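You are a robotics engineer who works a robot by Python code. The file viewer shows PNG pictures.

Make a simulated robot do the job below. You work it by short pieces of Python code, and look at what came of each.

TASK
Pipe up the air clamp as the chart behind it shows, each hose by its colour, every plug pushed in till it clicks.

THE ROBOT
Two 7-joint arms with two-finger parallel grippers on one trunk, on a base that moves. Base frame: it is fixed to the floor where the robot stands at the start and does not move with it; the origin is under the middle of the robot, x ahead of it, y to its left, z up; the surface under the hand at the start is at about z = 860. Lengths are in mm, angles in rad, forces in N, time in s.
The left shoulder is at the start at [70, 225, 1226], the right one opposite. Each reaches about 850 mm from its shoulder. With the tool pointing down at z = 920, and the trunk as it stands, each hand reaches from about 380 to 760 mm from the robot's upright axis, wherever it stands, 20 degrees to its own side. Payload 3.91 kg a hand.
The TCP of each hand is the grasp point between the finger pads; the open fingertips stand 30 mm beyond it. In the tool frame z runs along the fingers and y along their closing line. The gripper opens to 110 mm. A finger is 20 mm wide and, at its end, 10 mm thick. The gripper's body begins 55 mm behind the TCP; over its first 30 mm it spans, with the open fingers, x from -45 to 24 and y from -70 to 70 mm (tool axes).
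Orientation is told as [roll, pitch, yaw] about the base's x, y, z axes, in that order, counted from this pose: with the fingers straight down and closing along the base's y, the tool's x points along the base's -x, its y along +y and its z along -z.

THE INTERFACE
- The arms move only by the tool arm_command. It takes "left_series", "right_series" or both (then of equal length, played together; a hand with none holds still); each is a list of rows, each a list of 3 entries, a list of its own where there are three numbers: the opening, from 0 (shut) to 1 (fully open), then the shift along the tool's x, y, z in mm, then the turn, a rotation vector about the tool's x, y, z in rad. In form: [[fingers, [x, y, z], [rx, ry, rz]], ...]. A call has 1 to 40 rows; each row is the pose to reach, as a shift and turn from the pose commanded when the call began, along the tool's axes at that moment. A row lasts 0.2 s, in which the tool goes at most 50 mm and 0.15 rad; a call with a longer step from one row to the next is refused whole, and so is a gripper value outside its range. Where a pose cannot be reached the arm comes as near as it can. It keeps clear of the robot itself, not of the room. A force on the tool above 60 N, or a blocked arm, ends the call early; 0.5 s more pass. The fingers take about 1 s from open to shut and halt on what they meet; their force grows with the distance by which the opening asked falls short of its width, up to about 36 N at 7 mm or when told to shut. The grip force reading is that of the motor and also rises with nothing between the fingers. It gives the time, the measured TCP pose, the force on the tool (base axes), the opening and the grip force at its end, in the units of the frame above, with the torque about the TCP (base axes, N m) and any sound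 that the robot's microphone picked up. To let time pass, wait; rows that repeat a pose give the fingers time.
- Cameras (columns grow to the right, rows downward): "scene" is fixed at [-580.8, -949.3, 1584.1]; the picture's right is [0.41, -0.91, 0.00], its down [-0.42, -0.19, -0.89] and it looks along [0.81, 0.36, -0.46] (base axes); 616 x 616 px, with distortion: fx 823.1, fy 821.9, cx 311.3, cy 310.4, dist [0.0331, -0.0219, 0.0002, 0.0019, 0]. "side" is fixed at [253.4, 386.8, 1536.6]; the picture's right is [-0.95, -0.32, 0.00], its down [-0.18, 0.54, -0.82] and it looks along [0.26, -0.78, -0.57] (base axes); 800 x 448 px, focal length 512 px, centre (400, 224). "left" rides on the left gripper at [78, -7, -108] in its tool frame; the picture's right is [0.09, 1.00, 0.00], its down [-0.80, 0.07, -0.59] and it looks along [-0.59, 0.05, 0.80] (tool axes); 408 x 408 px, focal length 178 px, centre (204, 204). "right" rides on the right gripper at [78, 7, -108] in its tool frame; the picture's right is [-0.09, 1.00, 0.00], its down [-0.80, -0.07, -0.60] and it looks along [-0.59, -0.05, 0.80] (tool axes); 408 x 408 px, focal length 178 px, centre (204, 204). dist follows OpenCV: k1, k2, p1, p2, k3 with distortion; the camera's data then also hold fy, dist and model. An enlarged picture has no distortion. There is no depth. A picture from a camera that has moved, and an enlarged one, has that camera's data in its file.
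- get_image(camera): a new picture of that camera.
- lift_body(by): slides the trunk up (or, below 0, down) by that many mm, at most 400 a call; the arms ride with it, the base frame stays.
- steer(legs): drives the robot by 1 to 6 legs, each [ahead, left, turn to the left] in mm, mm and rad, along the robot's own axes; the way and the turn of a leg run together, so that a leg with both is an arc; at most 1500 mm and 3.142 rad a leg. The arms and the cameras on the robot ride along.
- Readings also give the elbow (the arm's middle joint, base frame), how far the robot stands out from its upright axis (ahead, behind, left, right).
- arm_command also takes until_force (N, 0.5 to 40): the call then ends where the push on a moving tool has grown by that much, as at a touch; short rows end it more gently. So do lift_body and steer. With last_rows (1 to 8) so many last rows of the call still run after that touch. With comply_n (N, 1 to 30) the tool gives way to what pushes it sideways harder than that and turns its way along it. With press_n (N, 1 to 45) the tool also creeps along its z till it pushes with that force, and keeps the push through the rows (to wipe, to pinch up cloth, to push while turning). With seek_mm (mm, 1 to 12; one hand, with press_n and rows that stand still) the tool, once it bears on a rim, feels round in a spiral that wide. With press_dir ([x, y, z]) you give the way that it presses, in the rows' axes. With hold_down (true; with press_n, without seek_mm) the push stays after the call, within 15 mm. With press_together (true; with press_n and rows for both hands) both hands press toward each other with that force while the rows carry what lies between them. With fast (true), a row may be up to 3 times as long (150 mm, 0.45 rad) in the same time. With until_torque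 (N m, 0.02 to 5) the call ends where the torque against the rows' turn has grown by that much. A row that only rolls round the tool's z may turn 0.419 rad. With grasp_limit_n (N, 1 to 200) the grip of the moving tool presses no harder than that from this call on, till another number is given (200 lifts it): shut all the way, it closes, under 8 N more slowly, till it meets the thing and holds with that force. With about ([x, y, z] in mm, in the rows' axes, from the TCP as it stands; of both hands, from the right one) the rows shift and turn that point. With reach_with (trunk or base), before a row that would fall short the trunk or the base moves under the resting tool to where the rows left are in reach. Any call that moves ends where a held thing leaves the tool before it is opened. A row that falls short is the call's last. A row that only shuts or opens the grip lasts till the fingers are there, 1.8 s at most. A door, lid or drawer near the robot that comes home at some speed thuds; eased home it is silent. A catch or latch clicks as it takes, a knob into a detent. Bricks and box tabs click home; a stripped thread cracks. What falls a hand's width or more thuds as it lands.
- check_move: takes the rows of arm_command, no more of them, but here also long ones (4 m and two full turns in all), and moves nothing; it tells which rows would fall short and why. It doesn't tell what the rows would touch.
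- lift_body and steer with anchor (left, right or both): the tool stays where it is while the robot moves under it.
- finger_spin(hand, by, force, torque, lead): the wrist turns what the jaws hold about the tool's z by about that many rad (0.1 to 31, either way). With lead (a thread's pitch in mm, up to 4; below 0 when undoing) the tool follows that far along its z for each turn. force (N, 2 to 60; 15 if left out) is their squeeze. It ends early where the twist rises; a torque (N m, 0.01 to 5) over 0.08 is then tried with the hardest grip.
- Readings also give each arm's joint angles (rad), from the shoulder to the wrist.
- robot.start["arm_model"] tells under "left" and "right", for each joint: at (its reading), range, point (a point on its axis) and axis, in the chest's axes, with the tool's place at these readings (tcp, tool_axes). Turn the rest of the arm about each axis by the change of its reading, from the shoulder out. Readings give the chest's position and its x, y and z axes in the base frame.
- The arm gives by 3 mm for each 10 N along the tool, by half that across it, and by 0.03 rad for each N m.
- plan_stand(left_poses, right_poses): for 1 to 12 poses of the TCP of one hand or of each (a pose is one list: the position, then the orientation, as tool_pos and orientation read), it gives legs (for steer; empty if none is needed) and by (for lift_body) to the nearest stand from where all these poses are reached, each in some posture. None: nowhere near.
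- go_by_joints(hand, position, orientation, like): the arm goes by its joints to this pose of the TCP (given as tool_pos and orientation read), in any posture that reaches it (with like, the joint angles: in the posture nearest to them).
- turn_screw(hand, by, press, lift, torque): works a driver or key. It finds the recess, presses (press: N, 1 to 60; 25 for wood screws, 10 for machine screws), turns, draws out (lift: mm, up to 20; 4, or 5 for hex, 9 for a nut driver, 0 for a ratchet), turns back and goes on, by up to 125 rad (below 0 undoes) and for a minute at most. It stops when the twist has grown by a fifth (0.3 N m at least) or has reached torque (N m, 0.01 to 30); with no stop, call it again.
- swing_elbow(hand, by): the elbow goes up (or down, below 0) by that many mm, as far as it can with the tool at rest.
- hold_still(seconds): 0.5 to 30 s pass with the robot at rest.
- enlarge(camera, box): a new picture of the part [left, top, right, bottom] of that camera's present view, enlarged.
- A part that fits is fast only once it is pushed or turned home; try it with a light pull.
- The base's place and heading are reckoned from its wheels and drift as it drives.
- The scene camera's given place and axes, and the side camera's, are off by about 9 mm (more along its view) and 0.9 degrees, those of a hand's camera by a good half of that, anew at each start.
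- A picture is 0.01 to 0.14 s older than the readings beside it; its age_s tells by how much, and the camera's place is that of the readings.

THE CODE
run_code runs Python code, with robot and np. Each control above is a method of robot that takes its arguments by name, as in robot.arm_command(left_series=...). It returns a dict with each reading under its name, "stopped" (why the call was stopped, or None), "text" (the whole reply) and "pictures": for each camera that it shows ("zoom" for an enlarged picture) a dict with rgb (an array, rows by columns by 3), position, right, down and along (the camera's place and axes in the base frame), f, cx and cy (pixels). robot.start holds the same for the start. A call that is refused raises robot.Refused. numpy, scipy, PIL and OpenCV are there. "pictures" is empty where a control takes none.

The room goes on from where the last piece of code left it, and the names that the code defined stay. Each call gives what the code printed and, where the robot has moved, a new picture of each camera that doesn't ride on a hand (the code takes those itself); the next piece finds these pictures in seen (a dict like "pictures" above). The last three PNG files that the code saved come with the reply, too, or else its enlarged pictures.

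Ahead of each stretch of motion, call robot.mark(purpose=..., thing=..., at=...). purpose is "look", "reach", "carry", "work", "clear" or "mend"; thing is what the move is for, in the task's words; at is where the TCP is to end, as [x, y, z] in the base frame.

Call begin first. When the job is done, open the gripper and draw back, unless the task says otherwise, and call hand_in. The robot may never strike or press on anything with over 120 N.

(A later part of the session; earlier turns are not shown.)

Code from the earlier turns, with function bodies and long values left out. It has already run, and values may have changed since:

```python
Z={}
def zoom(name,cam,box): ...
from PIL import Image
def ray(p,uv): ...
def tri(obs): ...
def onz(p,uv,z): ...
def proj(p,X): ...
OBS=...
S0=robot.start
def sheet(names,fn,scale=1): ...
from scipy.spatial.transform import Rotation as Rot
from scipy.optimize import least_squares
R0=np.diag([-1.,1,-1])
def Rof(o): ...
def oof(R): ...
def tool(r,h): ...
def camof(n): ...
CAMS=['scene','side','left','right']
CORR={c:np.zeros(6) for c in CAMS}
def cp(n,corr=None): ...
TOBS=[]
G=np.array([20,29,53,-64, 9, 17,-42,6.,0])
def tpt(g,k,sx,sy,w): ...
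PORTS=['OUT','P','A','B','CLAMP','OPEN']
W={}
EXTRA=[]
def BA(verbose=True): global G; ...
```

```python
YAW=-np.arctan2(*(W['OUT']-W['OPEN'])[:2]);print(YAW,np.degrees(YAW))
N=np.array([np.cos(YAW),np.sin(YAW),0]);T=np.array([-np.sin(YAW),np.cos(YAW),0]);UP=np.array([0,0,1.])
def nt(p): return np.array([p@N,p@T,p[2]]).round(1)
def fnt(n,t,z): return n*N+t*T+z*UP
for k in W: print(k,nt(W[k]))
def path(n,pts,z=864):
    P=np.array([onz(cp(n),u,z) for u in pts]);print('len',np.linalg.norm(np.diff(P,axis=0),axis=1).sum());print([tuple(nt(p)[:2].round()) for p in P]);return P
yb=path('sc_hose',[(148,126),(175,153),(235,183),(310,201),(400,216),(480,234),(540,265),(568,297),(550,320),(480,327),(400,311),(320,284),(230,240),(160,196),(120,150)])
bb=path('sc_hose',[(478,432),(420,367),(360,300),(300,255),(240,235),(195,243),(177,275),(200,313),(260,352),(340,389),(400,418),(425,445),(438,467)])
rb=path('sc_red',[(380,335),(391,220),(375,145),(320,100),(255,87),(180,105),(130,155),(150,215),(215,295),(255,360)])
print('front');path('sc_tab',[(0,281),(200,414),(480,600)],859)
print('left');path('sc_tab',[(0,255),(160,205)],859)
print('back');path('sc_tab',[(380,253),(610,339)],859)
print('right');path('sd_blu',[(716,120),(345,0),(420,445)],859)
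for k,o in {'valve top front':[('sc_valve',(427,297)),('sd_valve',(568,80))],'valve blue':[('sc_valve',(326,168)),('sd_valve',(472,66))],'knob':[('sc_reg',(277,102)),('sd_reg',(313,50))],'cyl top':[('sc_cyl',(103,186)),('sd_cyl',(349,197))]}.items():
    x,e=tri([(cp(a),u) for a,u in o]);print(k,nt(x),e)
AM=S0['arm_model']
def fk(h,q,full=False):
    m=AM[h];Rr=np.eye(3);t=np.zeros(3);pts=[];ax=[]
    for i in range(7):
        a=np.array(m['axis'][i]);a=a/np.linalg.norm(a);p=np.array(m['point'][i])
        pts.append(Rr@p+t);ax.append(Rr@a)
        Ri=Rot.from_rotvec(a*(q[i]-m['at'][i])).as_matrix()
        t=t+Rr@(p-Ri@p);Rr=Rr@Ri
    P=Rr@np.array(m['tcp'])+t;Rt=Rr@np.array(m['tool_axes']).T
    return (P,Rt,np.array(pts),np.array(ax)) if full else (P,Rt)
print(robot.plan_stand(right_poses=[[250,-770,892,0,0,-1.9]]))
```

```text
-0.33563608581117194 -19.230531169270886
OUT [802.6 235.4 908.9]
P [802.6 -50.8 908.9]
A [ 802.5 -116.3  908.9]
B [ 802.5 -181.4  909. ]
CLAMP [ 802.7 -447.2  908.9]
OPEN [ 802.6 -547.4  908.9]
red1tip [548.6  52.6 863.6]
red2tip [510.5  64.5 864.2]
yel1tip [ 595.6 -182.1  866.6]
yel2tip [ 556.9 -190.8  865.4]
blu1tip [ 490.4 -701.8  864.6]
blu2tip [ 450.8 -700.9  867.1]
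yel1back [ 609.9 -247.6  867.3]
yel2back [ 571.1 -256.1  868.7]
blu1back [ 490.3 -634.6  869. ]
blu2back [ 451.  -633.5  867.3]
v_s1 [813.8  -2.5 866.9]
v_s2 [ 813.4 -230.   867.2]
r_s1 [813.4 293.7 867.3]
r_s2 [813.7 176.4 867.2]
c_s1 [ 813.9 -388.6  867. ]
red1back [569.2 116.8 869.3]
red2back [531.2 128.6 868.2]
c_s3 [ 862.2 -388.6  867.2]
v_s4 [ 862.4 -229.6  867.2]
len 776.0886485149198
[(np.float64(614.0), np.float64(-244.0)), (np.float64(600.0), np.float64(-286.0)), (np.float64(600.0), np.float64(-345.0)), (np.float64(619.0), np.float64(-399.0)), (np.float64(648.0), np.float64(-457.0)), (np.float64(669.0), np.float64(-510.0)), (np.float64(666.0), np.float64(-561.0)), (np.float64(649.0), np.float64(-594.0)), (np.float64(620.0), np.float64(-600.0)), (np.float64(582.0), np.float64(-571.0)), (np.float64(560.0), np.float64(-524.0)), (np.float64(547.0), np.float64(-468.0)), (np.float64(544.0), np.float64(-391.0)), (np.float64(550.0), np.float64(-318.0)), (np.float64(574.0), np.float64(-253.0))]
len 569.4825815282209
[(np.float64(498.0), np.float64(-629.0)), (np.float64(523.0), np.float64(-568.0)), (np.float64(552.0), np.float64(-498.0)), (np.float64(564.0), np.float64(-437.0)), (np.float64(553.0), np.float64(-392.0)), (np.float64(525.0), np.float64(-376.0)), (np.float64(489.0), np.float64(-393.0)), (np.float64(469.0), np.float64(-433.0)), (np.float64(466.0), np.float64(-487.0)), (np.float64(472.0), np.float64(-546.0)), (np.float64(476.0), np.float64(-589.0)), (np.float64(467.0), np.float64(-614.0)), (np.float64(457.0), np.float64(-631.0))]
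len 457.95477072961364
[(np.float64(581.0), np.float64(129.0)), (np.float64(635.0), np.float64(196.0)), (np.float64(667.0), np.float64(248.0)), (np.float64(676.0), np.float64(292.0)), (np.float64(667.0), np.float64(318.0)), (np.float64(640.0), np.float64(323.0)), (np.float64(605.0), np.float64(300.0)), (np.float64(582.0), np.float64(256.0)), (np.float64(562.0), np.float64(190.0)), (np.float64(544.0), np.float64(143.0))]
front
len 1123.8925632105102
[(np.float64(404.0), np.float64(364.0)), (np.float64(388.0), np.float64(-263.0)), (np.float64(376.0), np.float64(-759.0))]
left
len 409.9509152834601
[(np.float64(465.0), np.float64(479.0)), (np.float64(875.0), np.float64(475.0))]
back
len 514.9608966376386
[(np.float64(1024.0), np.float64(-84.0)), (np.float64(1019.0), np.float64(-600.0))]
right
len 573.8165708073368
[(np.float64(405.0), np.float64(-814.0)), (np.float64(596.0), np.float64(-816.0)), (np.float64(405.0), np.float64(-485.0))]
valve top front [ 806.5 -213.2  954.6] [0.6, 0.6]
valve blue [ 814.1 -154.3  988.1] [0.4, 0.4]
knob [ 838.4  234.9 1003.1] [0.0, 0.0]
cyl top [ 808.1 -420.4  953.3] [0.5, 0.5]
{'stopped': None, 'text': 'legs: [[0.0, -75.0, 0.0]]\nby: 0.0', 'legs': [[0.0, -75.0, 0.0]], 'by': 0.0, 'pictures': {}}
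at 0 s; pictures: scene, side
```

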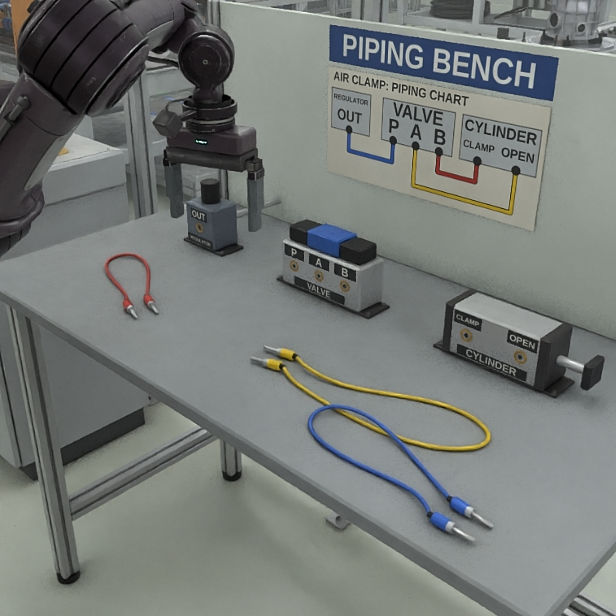

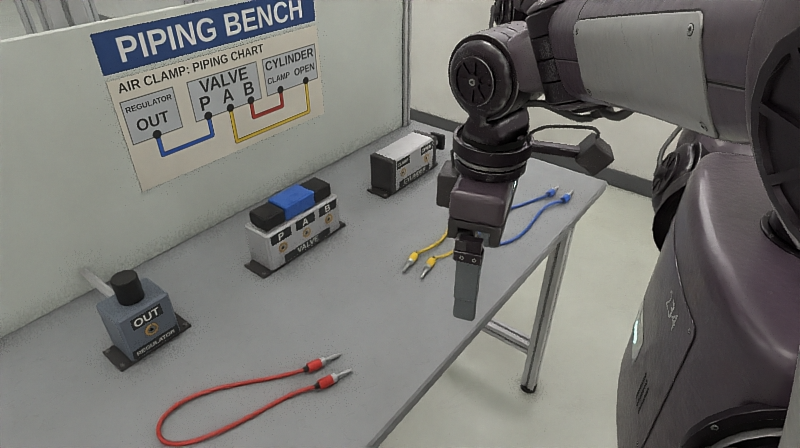

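```python
def rodr(a,th):
    K=np.array([[0,-a[2],a[1]],[a[2],0,-a[0]],[-a[1],a[0],0]]);return np.eye(3)+np.sin(th)*K+(1-np.cos(th))*K@K
_A={h:dict(ax=[np.array(a)/np.linalg.norm(a) for a in AM[h]['axis']],pt=np.array(AM[h]['point']),at=np.array(AM[h]['at']),rg=np.array(AM[h]['range']),tcp=np.array(AM[h]['tcp']),R=np.array(AM[h]['tool_axes']).T) for h in AM}
def fk(h,q,full=False):
    m=_A[h];Rr=np.eye(3);t=np.zeros(3);pts=[];ax=[]
    for i in range(7):
        a=m['ax'][i];p=m['pt'][i];pts.append(Rr@p+t);ax.append(Rr@a)
        Ri=rodr(a,q[i]-m['at'][i]);t=t+Rr@(p-Ri@p);Rr=Rr@Ri
    P=Rr@m['tcp']+t;Rt=Rr@m['R']
    return (P,Rt,np.array(pts),np.array(ax)) if full else (P,Rt)
def ik(h,p,R,q0,it=60,null=0.15):
    rg=_A[h]['rg'];q=np.array(q0,float);mid=rg.mean(1);hw=(rg[:,1]-rg[:,0])/2
    for i in range(it):
        P,Rt,pts,ax=fk(h,q,True)
        e=np.r_[(p-P)/300,Rot.from_matrix(R@Rt.T).as_rotvec()]
        J=np.vstack([np.cross(ax,P-pts).T/300,ax.T])
        Ji=J.T@np.linalg.inv(J@J.T+1e-3*np.eye(6))
        u=(q-mid)/hw;g=-null*u**5*(i<it-8)
        dq=Ji@e+(np.eye(7)-Ji@J)@g
        dq*=min(1,0.4/max(1e-9,np.abs(dq).max()));q=np.clip(q+dq,rg[:,0],rg[:,1])
    P,Rt=fk(h,q);err=np.linalg.norm(p-P)+300*np.linalg.norm(Rot.from_matrix(R@Rt.T).as_rotvec())
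    return q,err,np.minimum(q-rg[:,0],rg[:,1]-q).min()
def Rg(yaw,tilt,flip=False):
    R=rodr([0,0,1],yaw)@rodr([0,1,0],-tilt)@R0
    return R@rodr([0,0,1],np.pi) if flip else R
def plugpose(k):
    a=W[k+'tip']-W[k+'back'];a[2]=0;a/=np.linalg.norm(a);c=W[k+'tip']-47.5*a;c[2]=869
    return c,np.arctan2(a[1],a[0])
TG={k:plugpose(k) for k in ['red1','red2','blu1','blu2','yel1','yel2']}
TG['blu2b']=(fnt(490,-240,869),YAW-np.radians(110))
for k in PORTS: TG[k]=(W[k]-20*N,YAW)
rng=np.random.default_rng(0)
def survey(h,stand,tilt,flip=False,keys=None,ns=4):
    b=np.array([stand[0],stand[1],stand[3]]);Rb=rodr([0,0,1],stand[2]);rg=_A[h]['rg']
    for k in keys or TG:
        c,y=TG[k];R=Rg(y,tilt,flip);p=c-23*R[:,2];best=None
        for s in range(ns):
            q,e,m=ik(h,Rb.T@(p-b),Rb.T@R,_A[h]['at'] if s==0 else rng.uniform(rg[:,0],rg[:,1]))
            if best is None or (max(e,1),-m)<(max(best[1],1),-best[2]): best=(q,e,m)
        el=Rb@fk(h,best[0],True)[2][3]+b
        print(' ',h,k,best[0].round(2),'err %.0f marg %.2f'%best[1:],'elbow',nt(el).round())
st=fnt(100,30,0)
for h in ['right','left']:
    for flip in [False,True]:
        print(h,flip);survey(h,[st[0],st[1],0,1226],np.radians(25),flip)
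```

```text
right False
  right red1 [ 1.55 -0.21 -2.57  0.71  1.47  2.01  1.58] err 300 marg 0.00 elbow [ 488.    5. 1204.]
  right red2 [-1.15  2.57  1.01  1.59 -1.35  0.44 -1.1 ] err 355 marg 0.00 elbow [ 515. -219. 1324.]
  right blu1 [-0.47  2.14 -1.06  1.52 -0.22  0.19 -2.62] err 0 marg 0.38 elbow [ 394. -381. 1355.]
  right blu2 [ 1.22  0.56  1.77  1.49  1.09 -0.34 -1.6 ] err 0 marg 0.38 elbow [ 510. -251. 1140.]
  right yel1 [-0.52  1.84 -0.03  1.72 -0.8   0.56  0.45] err 0 marg 0.63 elbow [ 386. -413. 1286.]
  right yel2 [ 0.18  1.73 -0.63  1.83 -0.95  0.45  0.36] err 0 marg 0.52 elbow [ 344. -437. 1265.]
  right blu2b [ 2.11 -0.4   2.57  2.23  0.35  0.27 -0.9 ] err 18 marg 0.00 elbow [ 437.   25. 1355.]
  right OUT [-1.15  2.57  1.09  1.21 -1.09 -0.09  3.  ] err 459 marg 0.00 elbow [ 514. -219. 1325.]
  right P [ 0.46  0.11  0.18  1.56 -0.79 -1.62  0.91] err 0 marg 0.39 elbow [ 391. -145.  969.]
  right A [-1.07  2.32  0.62  1.61 -0.78 -0.07  2.65] err 0 marg 0.08 elbow [ 490. -294. 1315.]
  right B [ 0.99  1.14 -0.97  1.53 -1.24 -0.48  2.1 ] err 0 marg 0.23 elbow [ 442. -368. 1160.]
  right CLAMP [-0.67  1.85  0.1   1.22 -0.63  0.28  1.92] err 0 marg 0.48 elbow [ 396. -408. 1281.]
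  right OPEN [ 1.37  1.33 -1.58  0.61 -1.    0.28  1.28] err 0 marg 0.47 elbow [ 415. -400. 1210.]
right True
  right red1 [ 1.78 -0.09 -2.31  1.23 -1.37  0.59  1.8 ] err 0 marg 0.10 elbow [ 500.  -22. 1275.]
  right red2 [ 1.8  -0.11 -2.27  1.34 -1.34  0.58  1.94] err 0 marg 0.12 elbow [ 497.  -18. 1282.]
  right blu1 [ 0.24  1.99 -1.27  1.48 -0.66  0.05  0.15] err 0 marg 0.58 elbow [ 312. -431. 1329.]
  right blu2 [ 1.72  0.69  1.93  1.57  0.7  -0.04  1.2 ] err 0 marg 0.63 elbow [ 510. -281. 1254.]
  right yel1 [ 0.89  1.52 -1.16  1.65 -1.2   0.37 -2.89] err 0 marg 0.12 elbow [ 365. -430. 1212.]
  right yel2 [ 1.63  1.65 -1.93  1.79 -1.17  0.35  3.  ] err 123 marg 0.00 elbow [ 331. -444. 1220.]
  right blu2b [-0.87  2.34  0.26  2.18 -1.12  0.09  1.73] err 0 marg 0.22 elbow [ 472. -300. 1349.]
  right OUT [ 1.54 -0.23 -1.96  0.39 -1.16 -0.02 -0.54] err 0 marg 0.17 elbow [ 479.   19. 1211.]
  right P [-1.11  2.52  0.63  1.57 -0.77 -0.04 -0.32] err 0 marg 0.04 elbow [ 510. -237. 1325.]
  right A [ 1.63  1.01 -1.84  1.56 -1.07 -0.3  -0.73] err 0 marg 0.39 elbow [ 483. -332. 1233.]
  right B [-0.91  2.27  0.35  1.64 -0.63 -0.   -0.55] err 0 marg 0.24 elbow [ 470. -315. 1335.]
  right CLAMP [-0.65  1.96 -0.1   1.25 -0.46  0.34 -1.07] err 0 marg 0.51 elbow [ 407. -394. 1305.]
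  right OPEN [ 1.42  1.34 -1.66  0.63 -0.98  0.31 -1.83] err 0 marg 0.49 elbow [ 414. -401. 1212.]
left False
  left red1 [ 1.52  0.1  -1.82  1.22 -1.1   0.42  0.54] err 0 marg 0.37 elbow [ 368.  375. 1206.]
  left red2 [-1.15  2.57  0.95  1.68 -0.62  0.49  0.89] err 298 marg 0.00 elbow [ 268.  488. 1322.]
  left blu1 [ 0.2  -0.4  -1.16  0.68 -0.12 -1.66 -0.29] err 1000 marg 0.00 elbow [192. 160. 964.]
  left blu2 [ 0.17 -0.4  -1.24  0.53 -0.23 -1.55 -0.17] err 1050 marg 0.00 elbow [183. 156. 962.]
  left yel1 [ 1.39 -0.4  -2.57  0.03 -0.03  1.56 -0.54] err 742 marg 0.00 elbow [ 381.  234. 1162.]
  left yel2 [ 1.87 -0.4  -2.57  0.54 -0.28  1.32 -0.73] err 697 marg 0.00 elbow [ 380.  234. 1292.]
  left blu2b [ 0.15 -0.4  -0.77  1.11  0.04 -1.7  -1.32] err 381 marg 0.00 elbow [184. 162. 961.]
  left OUT [ 1.14 -0.12 -0.62  0.61 -0.91 -1.    1.1 ] err 0 marg 0.28 elbow [ 365.  313. 1116.]
  left P [ 1.54 -0.4  -2.57  0.24 -0.48  0.75 -3.  ] err 443 marg 0.00 elbow [ 387.  236. 1203.]
  left A [ 1.55 -0.4  -2.57  0.31 -0.51  0.67 -3.  ] err 498 marg 0.00 elbow [ 387.  236. 1205.]
  left B [ 1.2  -0.4  -0.68  0.21 -0.26 -1.18  1.06] err 556 marg 0.00 elbow [ 376.  230. 1144.]
  left CLAMP [ 1.58 -0.4  -2.57  0.43 -0.13  0.62 -2.04] err 953 marg 0.00 elbow [ 388.  236. 1212.]
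  left OPEN [ 1.58 -0.4  -2.57  0.43 -0.12  0.59 -1.85] err 1107 marg 0.00 elbow [ 388.  236. 1213.]
left True
  left red1 [ 1.65  0.07 -2.03  1.28 -0.87  0.55 -2.45] err 0 marg 0.47 elbow [ 371.  369. 1241.]
  left red2 [ 1.67  0.19 -2.02  1.49 -0.86  0.47 -2.4 ] err 0 marg 0.55 elbow [ 356.  402. 1246.]
  left blu1 [ 0.94 -0.4  -1.47  0.52 -1.31 -0.69 -1.76] err 1034 marg 0.00 elbow [ 339.  210. 1069.]
  left blu2 [ 0.1  -0.4  -1.3   0.47 -0.   -1.54  2.73] err 1090 marg 0.00 elbow [165. 150. 960.]
  left yel1 [ 1.54 -0.4  -2.57  0.33  0.01  1.39  2.63] err 665 marg 0.00 elbow [ 387.  236. 1201.]
  left yel2 [ 0.68 -0.4  -0.91  0.66 -0.1  -2.01 -0.33] err 535 marg 0.00 elbow [ 302.  201. 1024.]
  left blu2b [ 1.48 -0.4  -1.91  0.82 -0.95  0.4  -2.16] err 292 marg 0.00 elbow [ 385.  227. 1196.]
  left OUT [ 1.24 -0.11 -0.85  0.52 -1.01 -0.8  -1.83] err 0 marg 0.29 elbow [ 374.  316. 1144.]
  left P [ 1.25 -0.4  -0.64  0.11 -0.25 -1.05 -2.29] err 391 marg 0.00 elbow [ 379.  232. 1156.]
  left A [ 1.45 -0.4  -0.82  0.03 -0.63 -0.9  -1.79] err 478 marg 0.00 elbow [ 387.  232. 1207.]
  left B [ 1.31 -0.4  -0.77  0.12 -0.54 -1.08 -1.79] err 558 marg 0.00 elbow [ 382.  231. 1171.]
  left CLAMP [ 1.3  -0.4  -0.74  0.03 -0.01 -1.28 -1.93] err 1060 marg 0.00 elbow [ 382.  231. 1169.]
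  left OPEN [ 1.   -0.4  -0.89  0.17  0.42 -1.69  3.  ] err 1153 marg 0.00 elbow [ 354.  220. 1092.]
at 0 s; pictures: none, as the robot has not moved
```

```python
TILT=np.radians(18)
TG['blu2b']=(fnt(500,-240,869),YAW-np.radians(100))
SEQ=[('red1',1),('B',1),('red2',1),('CLAMP',1),('blu1',1),('OUT',1),('blu2b',1),('P',1),('yel1',0),('OPEN',0),('yel2',0),('A',0)]
def seqposes(stand,seq=SEQ):
    b=fnt(stand[0],stand[1],stand[3]);Rb=rodr([0,0,1],stand[2]);out=[]
    for k,f in seq:
        c,y=TG[k];R=Rg(y,TILT,f);p=c-23*R[:,2];out.append((k,Rb.T@(p-b),Rb.T@R))
    return out
def simseq(stand,seq=SEQ):
    q=_A['right']['at'].copy();p0,R0_=fk('right',q);Rb=rodr([0,0,1],stand[2]);b=fnt(stand[0],stand[1],stand[3]+1226)
    for k,p,R in seqposes(stand,seq):
        p=p-[0,0,1226];rv=Rot.from_matrix(R@R0_.T).as_rotvec()
        for s in np.linspace(0,1,9)[1:]:
            q,e,m=ik('right',p0+(p-p0)*s,Rot.from_rotvec(rv*s).as_matrix()@R0_,q,it=16)
        p0,R0_=p,R
        print(' ',k,q.round(2),'err %.0f marg %.2f'%(e,m),nt(Rb@fk('right',q,True)[2][3]+b).round())
def chk(stand,seq):
    P,R,_=tool(S0,'right');rows=[]
    for k,p,Rr in seqposes(stand,seq):
        rows.append([0.3,(R.T@(p-P)).tolist(),Rot.from_matrix(R.T@Rr).as_rotvec().tolist()])
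    try: print([k for k,_ in seq],robot.check_move(right_series=rows)['text'])
    except robot.Refused as e: print('refused',e)
for stand in [(110,0,0,0),(80,-30,0.25,0),(60,-60,0.45,0)]:
    print(stand);simseq(stand)
    chk(stand,SEQ[:4]);chk(stand,SEQ[4:8]);chk(stand,SEQ[8:])
for z in [150,300]: print(onz(cp('left0'),(207,81),z))
```

```text
(110, 0, 0, 0)
  red1 [-1.15  2.57  1.01  1.56 -1.28  0.39  2.01] err 342 marg 0.00 [ 525. -249. 1324.]
  B [-0.97  2.36  0.43  1.58 -0.72  0.14 -0.49] err 0 marg 0.18 [ 494. -319. 1337.]
  red2 [-1.15  2.57  1.04  1.65 -1.27  0.37  2.12] err 349 marg 0.00 [ 525. -249. 1325.]
  CLAMP [-0.73  2.03  0.    1.26 -0.59  0.4  -1.03] err 0 marg 0.42 [ 433. -408. 1313.]
  blu1 [ 0.31  2.03 -1.32  1.54 -0.66  0.15  0.15] err 0 marg 0.53 [ 308. -460. 1339.]
  OUT [ 1.6  -0.4  -2.57  0.31 -0.73  0.89  0.09] err 182 marg 0.00 [ 462.   22. 1218.]
  blu2b [ 1.91  1.19 -2.3   2.23 -1.47 -0.17  1.52] err 9 marg 0.00 [ 452. -406. 1256.]
  P [ 1.69  0.7  -1.91  1.39 -1.17 -0.13 -0.54] err 0 marg 0.30 [ 533. -277. 1250.]
  yel1 [ 1.39  1.49 -1.65  1.81 -1.19  0.21  0.43] err 0 marg 0.28 [ 385. -456. 1218.]
  OPEN [ 1.33  1.27 -1.37  0.58 -1.2   0.1   1.22] err 0 marg 0.27 [ 438. -419. 1205.]
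  yel2 [ 0.86  1.62 -1.17  1.95 -1.14  0.2   0.46] err 0 marg 0.33 [ 354. -470. 1230.]
  A [ 1.36  0.9  -1.39  1.41 -1.34 -0.36  2.35] err 0 marg 0.12 [ 507. -334. 1188.]
['red1', 'B', 'red2', 'CLAMP'] right hand would fall short: row 1, 2, 3, 4 (row 1: joint 1, 2, 5 at its end (1 is at the shoulder); short by 168.0 mm and 0.349 rad; another posture of the arm reaches the last pose; with reach_with the robot looks for a place from which the rows are in reach)
['blu1', 'OUT', 'blu2b', 'P'] right hand would fall short: row 2, 3, 4 (row 2: joint 1, 2 at its end (1 is at the shoulder); short by 304.0 mm and 0.524 rad; another posture of the arm reaches the last pose; with reach_with the robot looks for a place from which the rows are in reach)
['yel1', 'OPEN', 'yel2', 'A'] every row is in reach
(80, -30, 0.25, 0)
  red1 [-1.15  2.57  0.87  1.5  -1.24  0.45  2.  ] err 214 marg 0.00 [ 544. -170. 1322.]
  B [-0.7   2.13  0.14  1.63 -0.74  0.11 -0.51] err 0 marg 0.44 [ 498. -324. 1337.]
  red2 [-1.15  2.57  0.92  1.59 -1.24  0.43  2.12] err 225 marg 0.00 [ 544. -170. 1322.]
  CLAMP [-0.12  1.94 -0.7   1.3  -0.53  0.41 -1.01] err 0 marg 0.62 [ 438. -401. 1322.]
  blu1 [ 0.46  2.15 -1.75  1.56 -0.45  0.22  0.26] err 0 marg 0.42 [ 347. -435. 1357.]
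  OUT [ 1.56 -0.16 -2.57  0.28 -1.01  0.66 -0.22] err 21 marg 0.00 [ 471.   34. 1207.]
  blu2b [ 1.75  1.56 -2.09  2.26 -1.47 -0.24  1.5 ] err 91 marg 0.00 [ 443. -417. 1221.]
  P [ 1.67  1.01 -1.86  1.45 -1.21 -0.19 -0.55] err 0 marg 0.25 [ 540. -285. 1239.]
  yel1 [ 1.18  1.79 -1.53  1.86 -1.08  0.27  0.46] err 0 marg 0.39 [ 390. -449. 1245.]
  OPEN [ 0.88  1.6  -1.17  0.72 -1.07  0.3   1.39] err 0 marg 0.39 [ 436. -422. 1226.]
  yel2 [ 0.52  1.97 -1.13  2.03 -0.75  0.34  0.58] err 0 marg 0.49 [ 381. -438. 1317.]
  A [ 1.04  1.16 -1.    1.47 -1.41 -0.43  2.34] err 0 marg 0.06 [ 509. -335. 1169.]
['red1', 'B', 'red2', 'CLAMP'] right hand would fall short: row 1, 2, 3, 4 (row 1: joint 1, 2 at its end (1 is at the shoulder); short by 96.0 mm and 0.175 rad; another posture of the arm reaches the last pose; with reach_with the robot looks for a place from which the rows are in reach)
['blu1', 'OUT', 'blu2b', 'P'] right hand would fall short: row 2, 3 (row 2: joint 5 at its end (1 is at the shoulder); short by 482.0 mm and 0.82 rad; another posture of the arm reaches the last pose; with reach_with the robot looks for a place from which the rows are in reach)
['yel1', 'OPEN', 'yel2', 'A'] every row is in reach
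(60, -60, 0.45, 0)
  red1 [-1.15  2.57  0.73  1.5  -1.18  0.5   2.03] err 106 marg 0.00 [ 544. -106. 1319.]
  B [-0.3   1.98 -0.27  1.65 -0.78  0.08 -0.55] err 0 marg 0.59 [ 498. -330. 1330.]
  red2 [-1.15  2.57  0.79  1.59 -1.19  0.47  2.14] err 118 marg 0.00 [ 544. -106. 1320.]
  CLAMP [ 0.09  2.04 -1.21  1.34 -0.26  0.47 -0.81] err 0 marg 0.53 [ 457. -368. 1346.]
  blu1 [ 0.42  2.17 -2.06  1.55 -0.17  0.28  0.44] err 0 marg 0.39 [ 395. -403. 1365.]
  OUT [-1.15  2.57  0.63  0.9  -0.91  0.4  -0.01] err 293 marg 0.00 [ 545. -107. 1318.]
  blu2b [-0.11  2.06 -0.59  2.33 -1.05 -0.06  1.58] err 0 marg 0.19 [ 478. -340. 1355.]
  P [-0.81  2.23  0.21  1.58 -0.77  0.13 -0.24] err 0 marg 0.33 [ 536. -230. 1342.]
  yel1 [ 0.39  2.08 -1.21  1.93 -0.52  0.45  0.69] err 0 marg 0.49 [ 426. -393. 1349.]
  OPEN [ 0.74  1.85 -1.55  0.91 -0.64  0.59  1.82] err 0 marg 0.71 [ 442. -408. 1275.]
  yel2 [ 0.47  2.16 -1.34  2.05 -0.47  0.4   0.67] err 0 marg 0.41 [ 405. -399. 1363.]
  A [ 0.81  1.4  -0.83  1.53 -1.34 -0.35  2.38] err 0 marg 0.13 [ 512. -338. 1192.]
['red1', 'B', 'red2', 'CLAMP'] right hand would fall short: row 1, 2, 3, 4 (row 1: joint 1, 2 at its end (1 is at the shoulder); short by 40.0 mm and 0.07 rad; another posture of the arm reaches the last pose; with reach_with the robot looks for a place from which the rows are in reach)
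['blu1', 'OUT', 'blu2b', 'P'] right hand would fall short: row 2, 3 (row 2: joint 5 at its end (1 is at the shoulder); short by 412.0 mm and 0.698 rad; another posture of the arm reaches the last pose; with reach_with the robot looks for a place from which the rows are in reach)
['yel1', 'OPEN', 'yel2', 'A'] every row is in reach
[258.645  -6.822 150.   ]
[254.632 -10.08  300.   ]
at 0 s; pictures: scene, side
```

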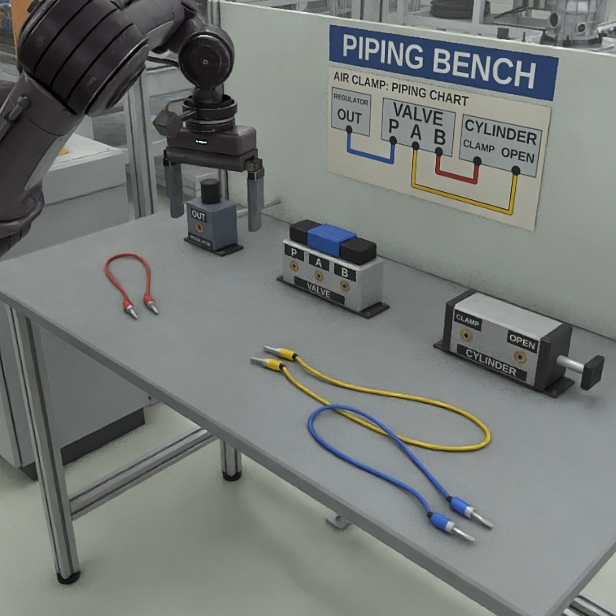

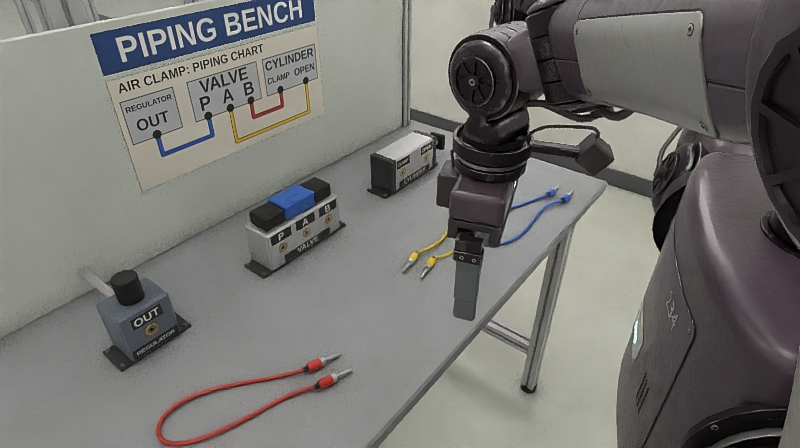

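```python
import time
def evalstand(stand,seq=SEQ,qs=(-0.3,2.1,-0.4,1.5,-0.7,0.2,0),pr=False):
    out=[]
    for k,p,R in seqposes(stand,seq):
        q,e,m=ik('right',p-[0,0,1226],R,qs,it=30)
        out.append(m if e<2 else -e/300)
        if pr: print(k,q.round(2),round(e),round(m,2))
    return np.array(out)
t0=time.time()
for hd in [0.45,0.65,0.85]:
  for n in [40,90]:
    for t in [-80,-20,40]:
        o=evalstand((n,t,hd,0));print(hd,n,t,o.round(2),o.min().round(2))
print(time.time()-t0)
```

```text
0.45 40 -80 [-0.5   0.52 -0.52  0.55  0.4  -1.19  0.25  0.24  0.56  0.76  0.48  0.31] -1.19
0.45 40 -20 [-0.14  0.55 -0.17  0.61  0.42 -0.79  0.26  0.39  0.5   0.41  0.42  0.46] -0.79
0.45 40 40 [ 0.06  0.53  0.04  0.72  0.17 -0.36  0.3   0.5   0.48 -0.17  0.39  0.43] -0.36
0.45 90 -80 [-0.45  0.54 -0.51  0.44  0.35 -1.    0.1   0.33  0.46  0.57  0.34  0.3 ] -1.0
0.45 90 -20 [-0.1   0.52 -0.17  0.49  0.32 -0.58  0.1   0.46  0.4   0.67  0.32  0.35] -0.58
0.45 90 40 [ 0.07  0.47  0.04  0.57  0.16 -0.14  0.15  0.54  0.37  0.35  0.29  0.52] -0.14
0.65 40 -80 [ 0.03  0.5   0.01  0.5   0.17 -0.54  0.19  0.52  0.36  0.57  0.28  0.44] -0.54
0.65 40 -20 [ 0.16  0.45  0.15  0.59  0.12 -0.07  0.22  0.54  0.34 -0.3   0.27  0.55] -0.3
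0.65 40 40 [ 0.31  0.42  0.29  0.34  0.09  0.11  0.24  0.51  0.34 -1.14  0.28  0.59] -1.14
0.65 90 -80 [ 0.04  0.42  0.    0.39  0.1  -0.32  0.04  0.54  0.27  0.4   0.2   0.36] -0.32
0.65 90 -20 [0.18 0.36 0.14 0.46 0.09 0.05 0.08 0.51 0.25 0.41 0.2  0.47] 0.05
0.65 90 40 [ 0.32  0.32  0.28  0.39  0.13  0.19  0.16  0.44  0.26 -0.59  0.21  0.47] -0.59
0.85 40 -80 [0.26 0.36 0.24 0.37 0.   0.03 0.18 0.49 0.24 0.15 0.19 0.48] 0.0
0.85 40 -20 [ 0.39  0.34  0.4   0.22  0.01  0.21  0.19  0.42  0.24 -0.93  0.2   0.43] -0.93
0.85 40 40 [ 0.37  0.36  0.36 -0.26 -0.99  0.43  0.21  0.36  0.24 -0.92  0.19  0.36] -0.99
0.85 90 -80 [ 0.27  0.26  0.23  0.34 -0.22  0.12  0.04  0.43  0.18  0.25  0.17  0.4 ] -0.22
0.85 90 -20 [ 0.39  0.24  0.39  0.23 -0.21  0.31  0.11  0.34  0.19 -0.17  0.17  0.31] -0.21
0.85 90 40 [ 0.36  0.26  0.27  0.16 -0.49  0.47  0.21  0.27  0.18 -0.86  0.15  0.23] -0.86
1.3615343570709229
at 0 s; pictures: none, as the robot has not moved
```

```python
for nm,uv in [('leg',(68,572)),('cab corner',(33,472)),('cab2',(140,415))]: print(nm,nt(onz(cp('sc_tab'),uv,0)))
print('leg',nt(onz(cp('left0'),(239,137),0)),nt(onz(cp('left0'),(56,51),0)))
for st in [(80,220,0.3,0),(80,0,0.3,0),(80,190,0.4,0),(80,0,0.4,0)]:
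    print(st,evalstand(st).round(2))
chk((80,210,0.35,0),SEQ[:3]);chk((80,210,0.35,0),SEQ[5:8]);chk((80,210,0.35,0),[SEQ[10],SEQ[11],SEQ[8]])
chk((80,-10,0.35,0),SEQ[3:5]);chk((80,-10,0.35,0),SEQ[8:])
```

```text
leg [462.8 425.4   0. ]
cab corner [604.7 843.7   0. ]
cab2 [994.5 853.5   0. ]
leg [460.3 434.1   0. ] [ 466.5 -756.     0. ]
(80, 220, 0.3, 0) [ 0.3   0.54  0.29 -0.54 -1.38  0.15  0.32  0.53  0.58 -0.77  0.5   0.62]
(80, 0, 0.3, 0) [-0.41  0.52 -0.46  0.58  0.48 -0.98  0.19  0.29  0.56  0.6   0.47  0.37]
(80, 190, 0.4, 0) [ 0.36  0.48  0.31 -0.99 -1.05  0.22  0.27  0.5   0.49 -1.17  0.42  0.63]
(80, 0, 0.4, 0) [-0.13  0.53 -0.19  0.55  0.4  -0.65  0.16  0.42  0.46  0.67  0.37  0.39]
['red1', 'B', 'red2'] every row is in reach
['OUT', 'blu2b', 'P'] every row is in reach
['yel2', 'A', 'yel1'] every row is in reach
['CLAMP', 'blu1'] every row is in reach
['yel1', 'OPEN', 'yel2', 'A'] every row is in reach
at 0 s; pictures: scene, side
```

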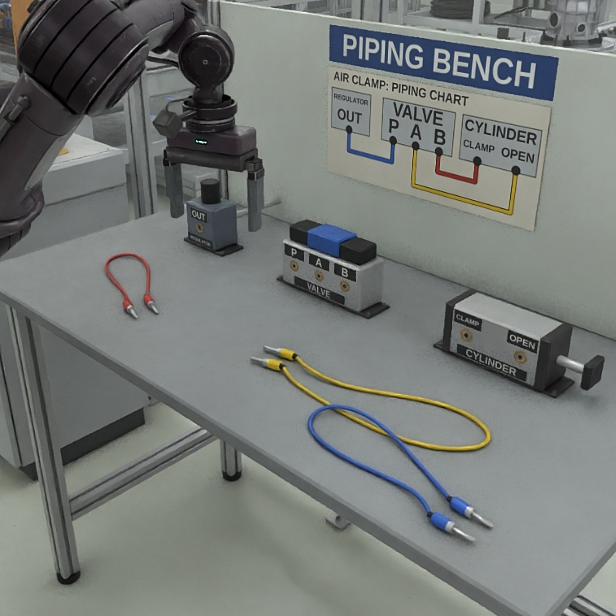

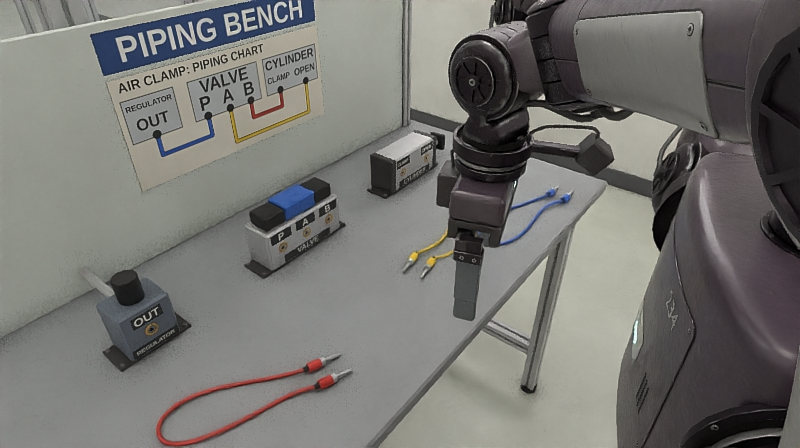

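```python
for st in [(80,210,0.35,-120),(60,210,0.35,-120),(50,200,0.35,-140),(60,-10,0.35,-120),(50,-10,0.35,-140),(60,140,0.5,-120),(60,0,0.5,-120)]:
    print(st,evalstand(st).round(2))
a=(55,205,0.35,-120);b=(55,-10,0.35,-120)
chk(a,SEQ[:3]);chk(a,SEQ[5:8]);chk(a,[SEQ[10],SEQ[11],SEQ[8]])
chk(b,SEQ[3:5]);chk(b,SEQ[8:])
a=(55,205,0.35,-240);b=(55,-10,0.35,-240)
print(evalstand(a).round(2),evalstand(b).round(2))
chk(a,SEQ[:3]);chk(a,SEQ[5:8]);chk(a,[SEQ[10],SEQ[11],SEQ[8]])
chk(b,SEQ[3:5]);chk(b,SEQ[8:])
```

```text
(80, 210, 0.35, -120) [ 0.24  0.32  0.19 -0.2  -0.88  0.19 -0.02  0.36  0.31 -0.99  0.22  0.39]
(60, 210, 0.35, -120) [ 0.23  0.36  0.24 -0.28 -1.12  0.17  0.04  0.37  0.36 -0.61  0.27  0.38]
(50, 200, 0.35, -140) [ 0.19  0.34  0.2  -0.34 -0.99  0.13  0.04  0.35  0.34 -0.83  0.26  0.35]
(60, -10, 0.35, -120) [-0.15  0.38 -0.17  0.38  0.18 -0.83  0.09  0.28  0.36  0.53  0.27  0.3 ]
(50, -10, 0.35, -140) [-0.17  0.36 -0.17  0.38  0.17 -0.9   0.13  0.25  0.35  0.49  0.27  0.29]
(60, 140, 0.5, -120) [ 0.25  0.26  0.25  0.15 -0.9   0.2  -0.18  0.34  0.19 -0.43  0.1   0.39]
(60, 0, 0.5, -120) [ 0.03  0.34  0.02  0.35  0.16 -0.22  0.06  0.38  0.19  0.44  0.08  0.3 ]
['red1', 'B', 'red2'] every row is in reach
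['OUT', 'blu2b', 'P'] every row is in reach
['yel2', 'A', 'yel1'] every row is in reach
['CLAMP', 'blu1'] every row is in reach
['yel1', 'OPEN', 'yel2', 'A'] every row is in reach
[ 0.03  0.22  0.05 -0.31 -0.55  0.04 -0.1   0.23  0.18 -0.44  0.11  0.29] [-0.35  0.22 -0.33  0.25  0.03 -1.08  0.01  0.14  0.19  0.41  0.13  0.21]
['red1', 'B', 'red2'] every row is in reach
['OUT', 'blu2b', 'P'] right hand would fall short: row 2, 3 (row 2: joint 2, 5 at its end (1 is at the shoulder); short by 77.0 mm and 0.244 rad; another posture of the arm reaches the last pose; with reach_with the robot looks for a place from which the rows are in reach)
['yel2', 'A', 'yel1'] every row is in reach
['CLAMP', 'blu1'] every row is in reach
['yel1', 'OPEN', 'yel2', 'A'] every row is in reach
at 0 s; pictures: scene, side
```

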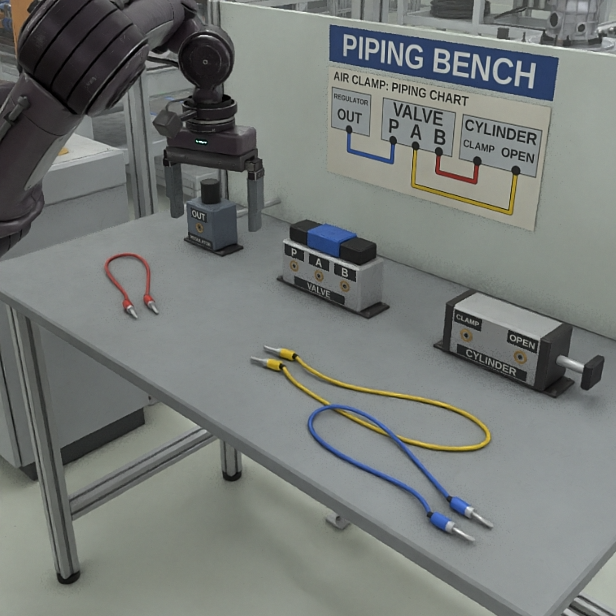

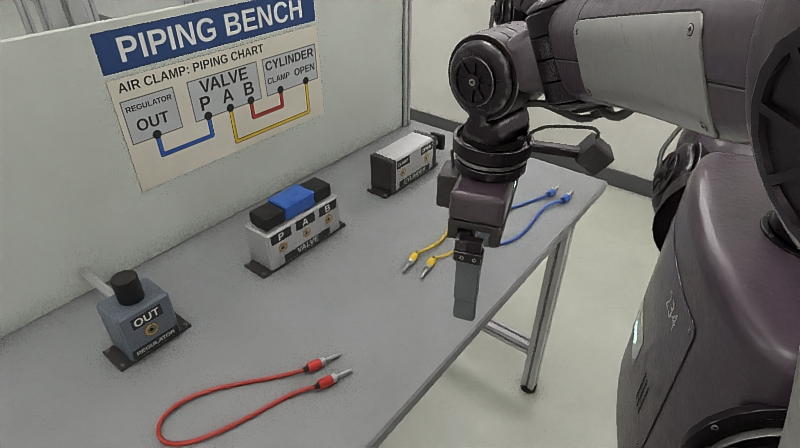

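```python
from scipy.interpolate import PchipInterpolator
LAST=S0;STAND=0;LOG=[]
def upd(r):
    global LAST
    if 'right_tool_pos' in r: LAST=r
    LOG.append(r['text']);return r
def brief(r=None):
    r=r or LAST;f=np.array(r['right_contact_force'])
    print('t',r['time'],'stop',r['stopped'],'tcp',nt(np.array(r['right_tool_pos'])),r['right_orientation'],'F',nt(f),'Tq',r['right_ft_torque'],'w',r['right_grip_width'],r['right_gripper_force'],'q',r['right_joint angles'])
    known=('time','left_','right_','trunk','robot x','stands','chest')
    for l in r['text'].split('\n'):
        if not l.startswith(known) or 'mean' in l and not l.startswith('left'): print('  >',l)
def drive(n,t,hd):
    global STAND
    x,y,h=LAST['robot x, y, heading'];d=fnt(n,t,0)[:2]-[x,y];th=hd-h
    d=rodr([0,0,1],-h)[:2,:2]@d
    if abs(th)>0.02: d=np.linalg.solve(np.array([[np.sin(th),np.cos(th)-1],[1-np.cos(th),np.sin(th)]])/th,d)
    else: th=0
    r=upd(robot.steer(legs=[[float(d[0]),float(d[1]),float(th)]]));STAND+=1
    print(r['robot x, y, heading']);return r
def mkrows(wps,g0,step=40,rstep=0.125,nmin=2):
    # wps: list of (pos,R,opening); a smooth path through them, eased at both ends
    P,R,_=tool(LAST,'right')
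    pts=[np.r_[0,0,0,0,0,0,g0]]
    for p,Rw,g in wps:
        rv=Rot.from_matrix(R.T@Rw).as_rotvec();a=np.linalg.norm(rv)
        if a>1e-6:
            alt=rv-2*np.pi*rv/a
            if np.linalg.norm(alt-pts[-1][3:6])<np.linalg.norm(rv-pts[-1][3:6]): rv=alt
        pts.append(np.r_[R.T@(p-P),rv,g])
    pts=np.array(pts);d=np.diff(pts,axis=0)
    s=np.r_[0,np.cumsum(np.maximum(np.maximum(np.linalg.norm(d[:,:3],axis=1)/step,np.linalg.norm(d[:,3:6],axis=1)/rstep),0.05))]
    B=np.array([N,T,UP])@R
    pts[:,:3]=pts[:,:3]@B.T
    f=PchipInterpolator(s,pts)
    n=max(nmin,int(np.ceil(s[-1]+1.5)))
    while True:
        v=np.minimum(1,np.minimum(np.arange(n)+1,n-np.arange(n))/2.5);u=np.cumsum(v)/v.sum()
        X=f(u*s[-1]);X[:,:3]=X[:,:3]@B;D=np.diff(np.vstack([np.zeros(7),X]),axis=0)
        if np.linalg.norm(D[:,:3],axis=1).max()<49 and np.linalg.norm(D[:,3:6],axis=1).max()<0.148: break
        n+=1
    return [[float(np.clip(x[6],0,1)),x[:3].tolist(),x[3:6].tolist()] for x in X]
GRIP=1.0
def move(wps,step=40,rstep=0.125,nmin=2,check=True,**kw):
    global GRIP
    wps=[(w[0],w[1],w[2] if len(w)>2 else GRIP) for w in wps]
    rows=mkrows(wps,GRIP,step,rstep,nmin)
    if check:
        c=robot.check_move(right_series=rows)['text']
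        if 'every row is in reach' not in c: raise RuntimeError(c)
    r=upd(robot.arm_command(right_series=rows,**kw));GRIP=wps[-1][2];brief(r);return r
def zoom(name,cam,box):
    r=robot.enlarge(camera=cam,box=[int(round(b)) for b in box]);p=r['pictures']['zoom']
    p['stand']=STAND;p['read']=r if 'right_tool_pos' in r else LAST;Z[name]=p;return p
for k in Z: Z[k]['stand']=0;Z[k]['read']=S0
c,y=TG['red1'];Rr=Rg(y,TILT,True);pg=c-23*Rr[:,2]
robot.mark(purpose='reach',thing='red hose, first plug',at=pg.tolist())
upd(robot.lift_body(by=-80));drive(75,190,0.38);brief()
move([(pg+[0,0,60],Rr,0.31)])
zoom('r_1','right',[0,0,408,408]);sheet(['r_1'],'a.png',2)
```

```text
[135.1, 153.9, 0.38]
t 3.8 stop None tcp [ 583.8  117.2 1106.3] [0.001, 0.003, 0.383] F [0.4 0.1 0.3] Tq [0.02, -0.02, -0.02] w 109.7 0.0 q [0.251, 2.347, 0.07, 2.08, -1.461, 0.829, 2.054]
t 6.1 stop None tcp [564.  106.3 953.9] [0.005, 0.313, 0.927] F [-0.2 -0.8  0.4] Tq [-0.04, 0.0, 0.0] w 34.4 0.0 q [-0.223, 2.393, 0.047, 2.218, -1.197, 0.571, 1.803]
  > right joints allow a turn about the tool's z of: [1.222, -4.712]
at 6 s; pictures: scene, side, a.png
```

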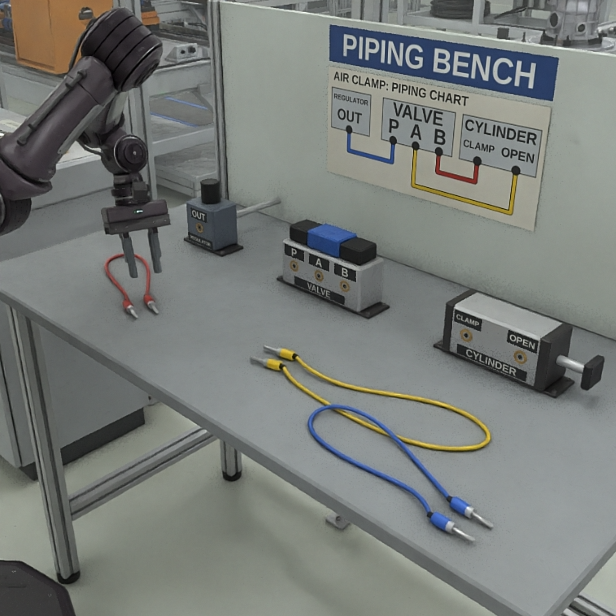

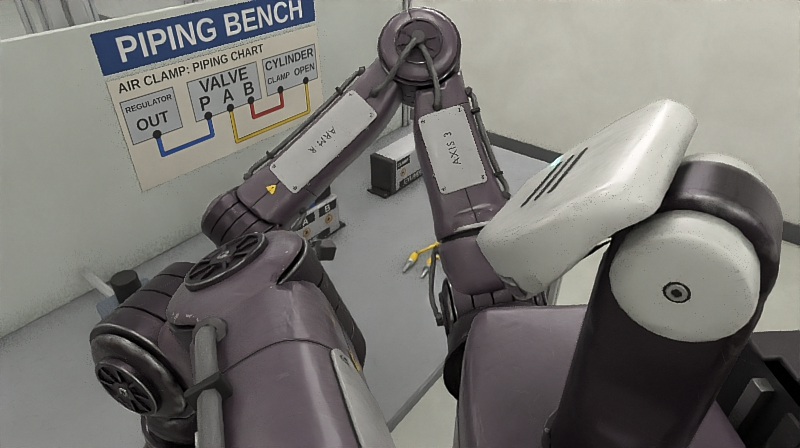

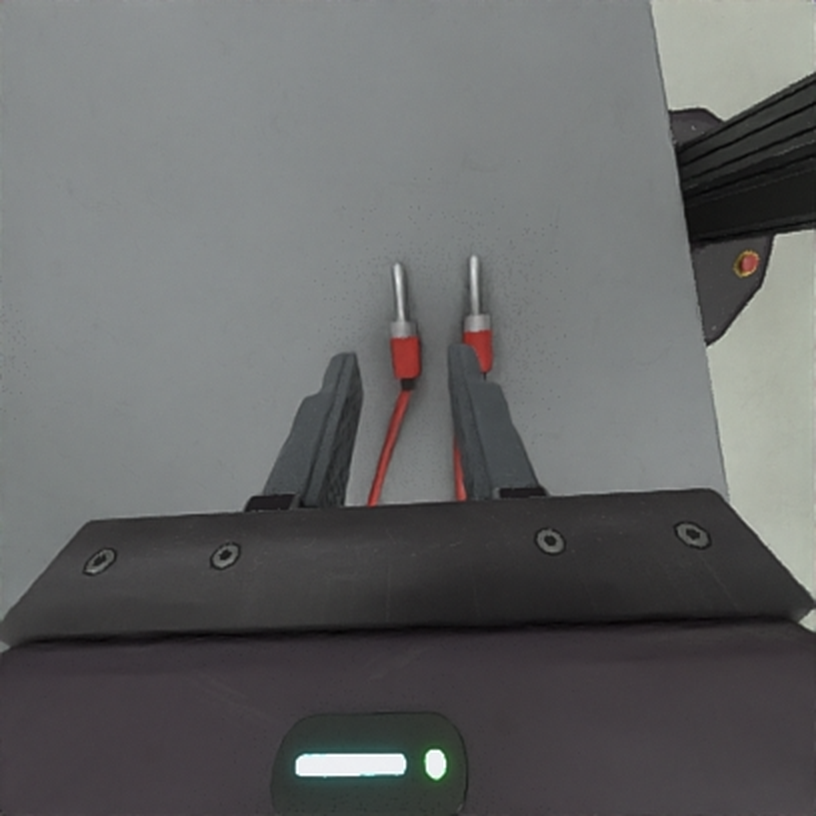

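```python
print(Z['r_1']['read']['text'])
zoom('r_red','right',[155,115,265,225]);sheet(['r_red'],'a.png',2)
zoom('sc_g1','scene',[80,195,210,325]);sheet(['sc_g1'],'b.png',1.5)
def camtool(n):
    p=Z[n];M=np.array([p['right'],p['down'],p['along']]).T
    a=np.array([-0.5917,-0.0517,0.8045]);r=np.array([-0.0872,0.9962,0]);d=np.cross(a,r)
    R=M@np.array([r,d,a]);u,_,vt=np.linalg.svd(R);R=u@vt
    return p['position']-R@[78,7,-108],R
p,R=camtool('r_red');print(p,oof(R),LAST['right_tool_pos'],pg+[0,0,60],oof(Rr))
p,R=camtool('right0');print(p,oof(R),S0['right_tool_pos'])
for k in ['red1tip','red1back','red2tip']: print(k,2*proj(cp('r_red'),W[k]))
```

```text
time: 6.1
left_tool_pos: [430.2, 244.7, 1135.8]
left_orientation: [0.002, 0.002, 0.383]
left_contact_force: [-0.2, 0.3, -0.2]
left_ft_torque: [0.01, 0.0, 0.02]
left_grip_width: 110.3
left_gripper_force: 0.1
left_joint angles: [2.875, 0.197, -1.96, 1.983, -0.796, 1.112, -2.714]
left_elbow: [180.2, 460.1, 1429.8]
right_tool_pos: [567.5, -85.4, 953.9]
right_orientation: [0.005, 0.313, 0.927]
right_contact_force: [-0.5, -0.7, 0.4]
right_ft_torque: [-0.04, 0.0, 0.0]
right_grip_width: 34.4
right_gripper_force: 0.0
right_joint angles: [-0.223, 2.393, 0.047, 2.218, -1.197, 0.571, 1.803]
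right_elbow: [418.8, -190.3, 1355.1]
right joints allow a turn about the tool's z of: [1.222, -4.712]
trunk travel left (down, up): [-641.0, 299.0]
robot x, y, heading: [135.1, 153.8, 0.38]
stands out: [422.0, 265.0, 333.0, 510.0]
chest position: [139.5, 154.7, 1144.9]
chest axes: [[0.9278, 0.3731, -0.0027], [-0.3731, 0.9278, 0.0016], [0.0031, -0.0004, 1.0]]
[570.203 -85.554 952.076] [0.004 0.311 0.925] [567.5, -85.4, 953.9] [568.208 -87.377 950.874] [0.    0.314 0.925]
[ 334.392 -389.553 1185.885] [0.001 0.    0.   ] [334.2, -388.8, 1186.8]
red1tip [332.3    99.262]
red1back [367.639 567.507]
red2tip [614.814  72.129]
at 6 s; pictures: a.png, b.png
```

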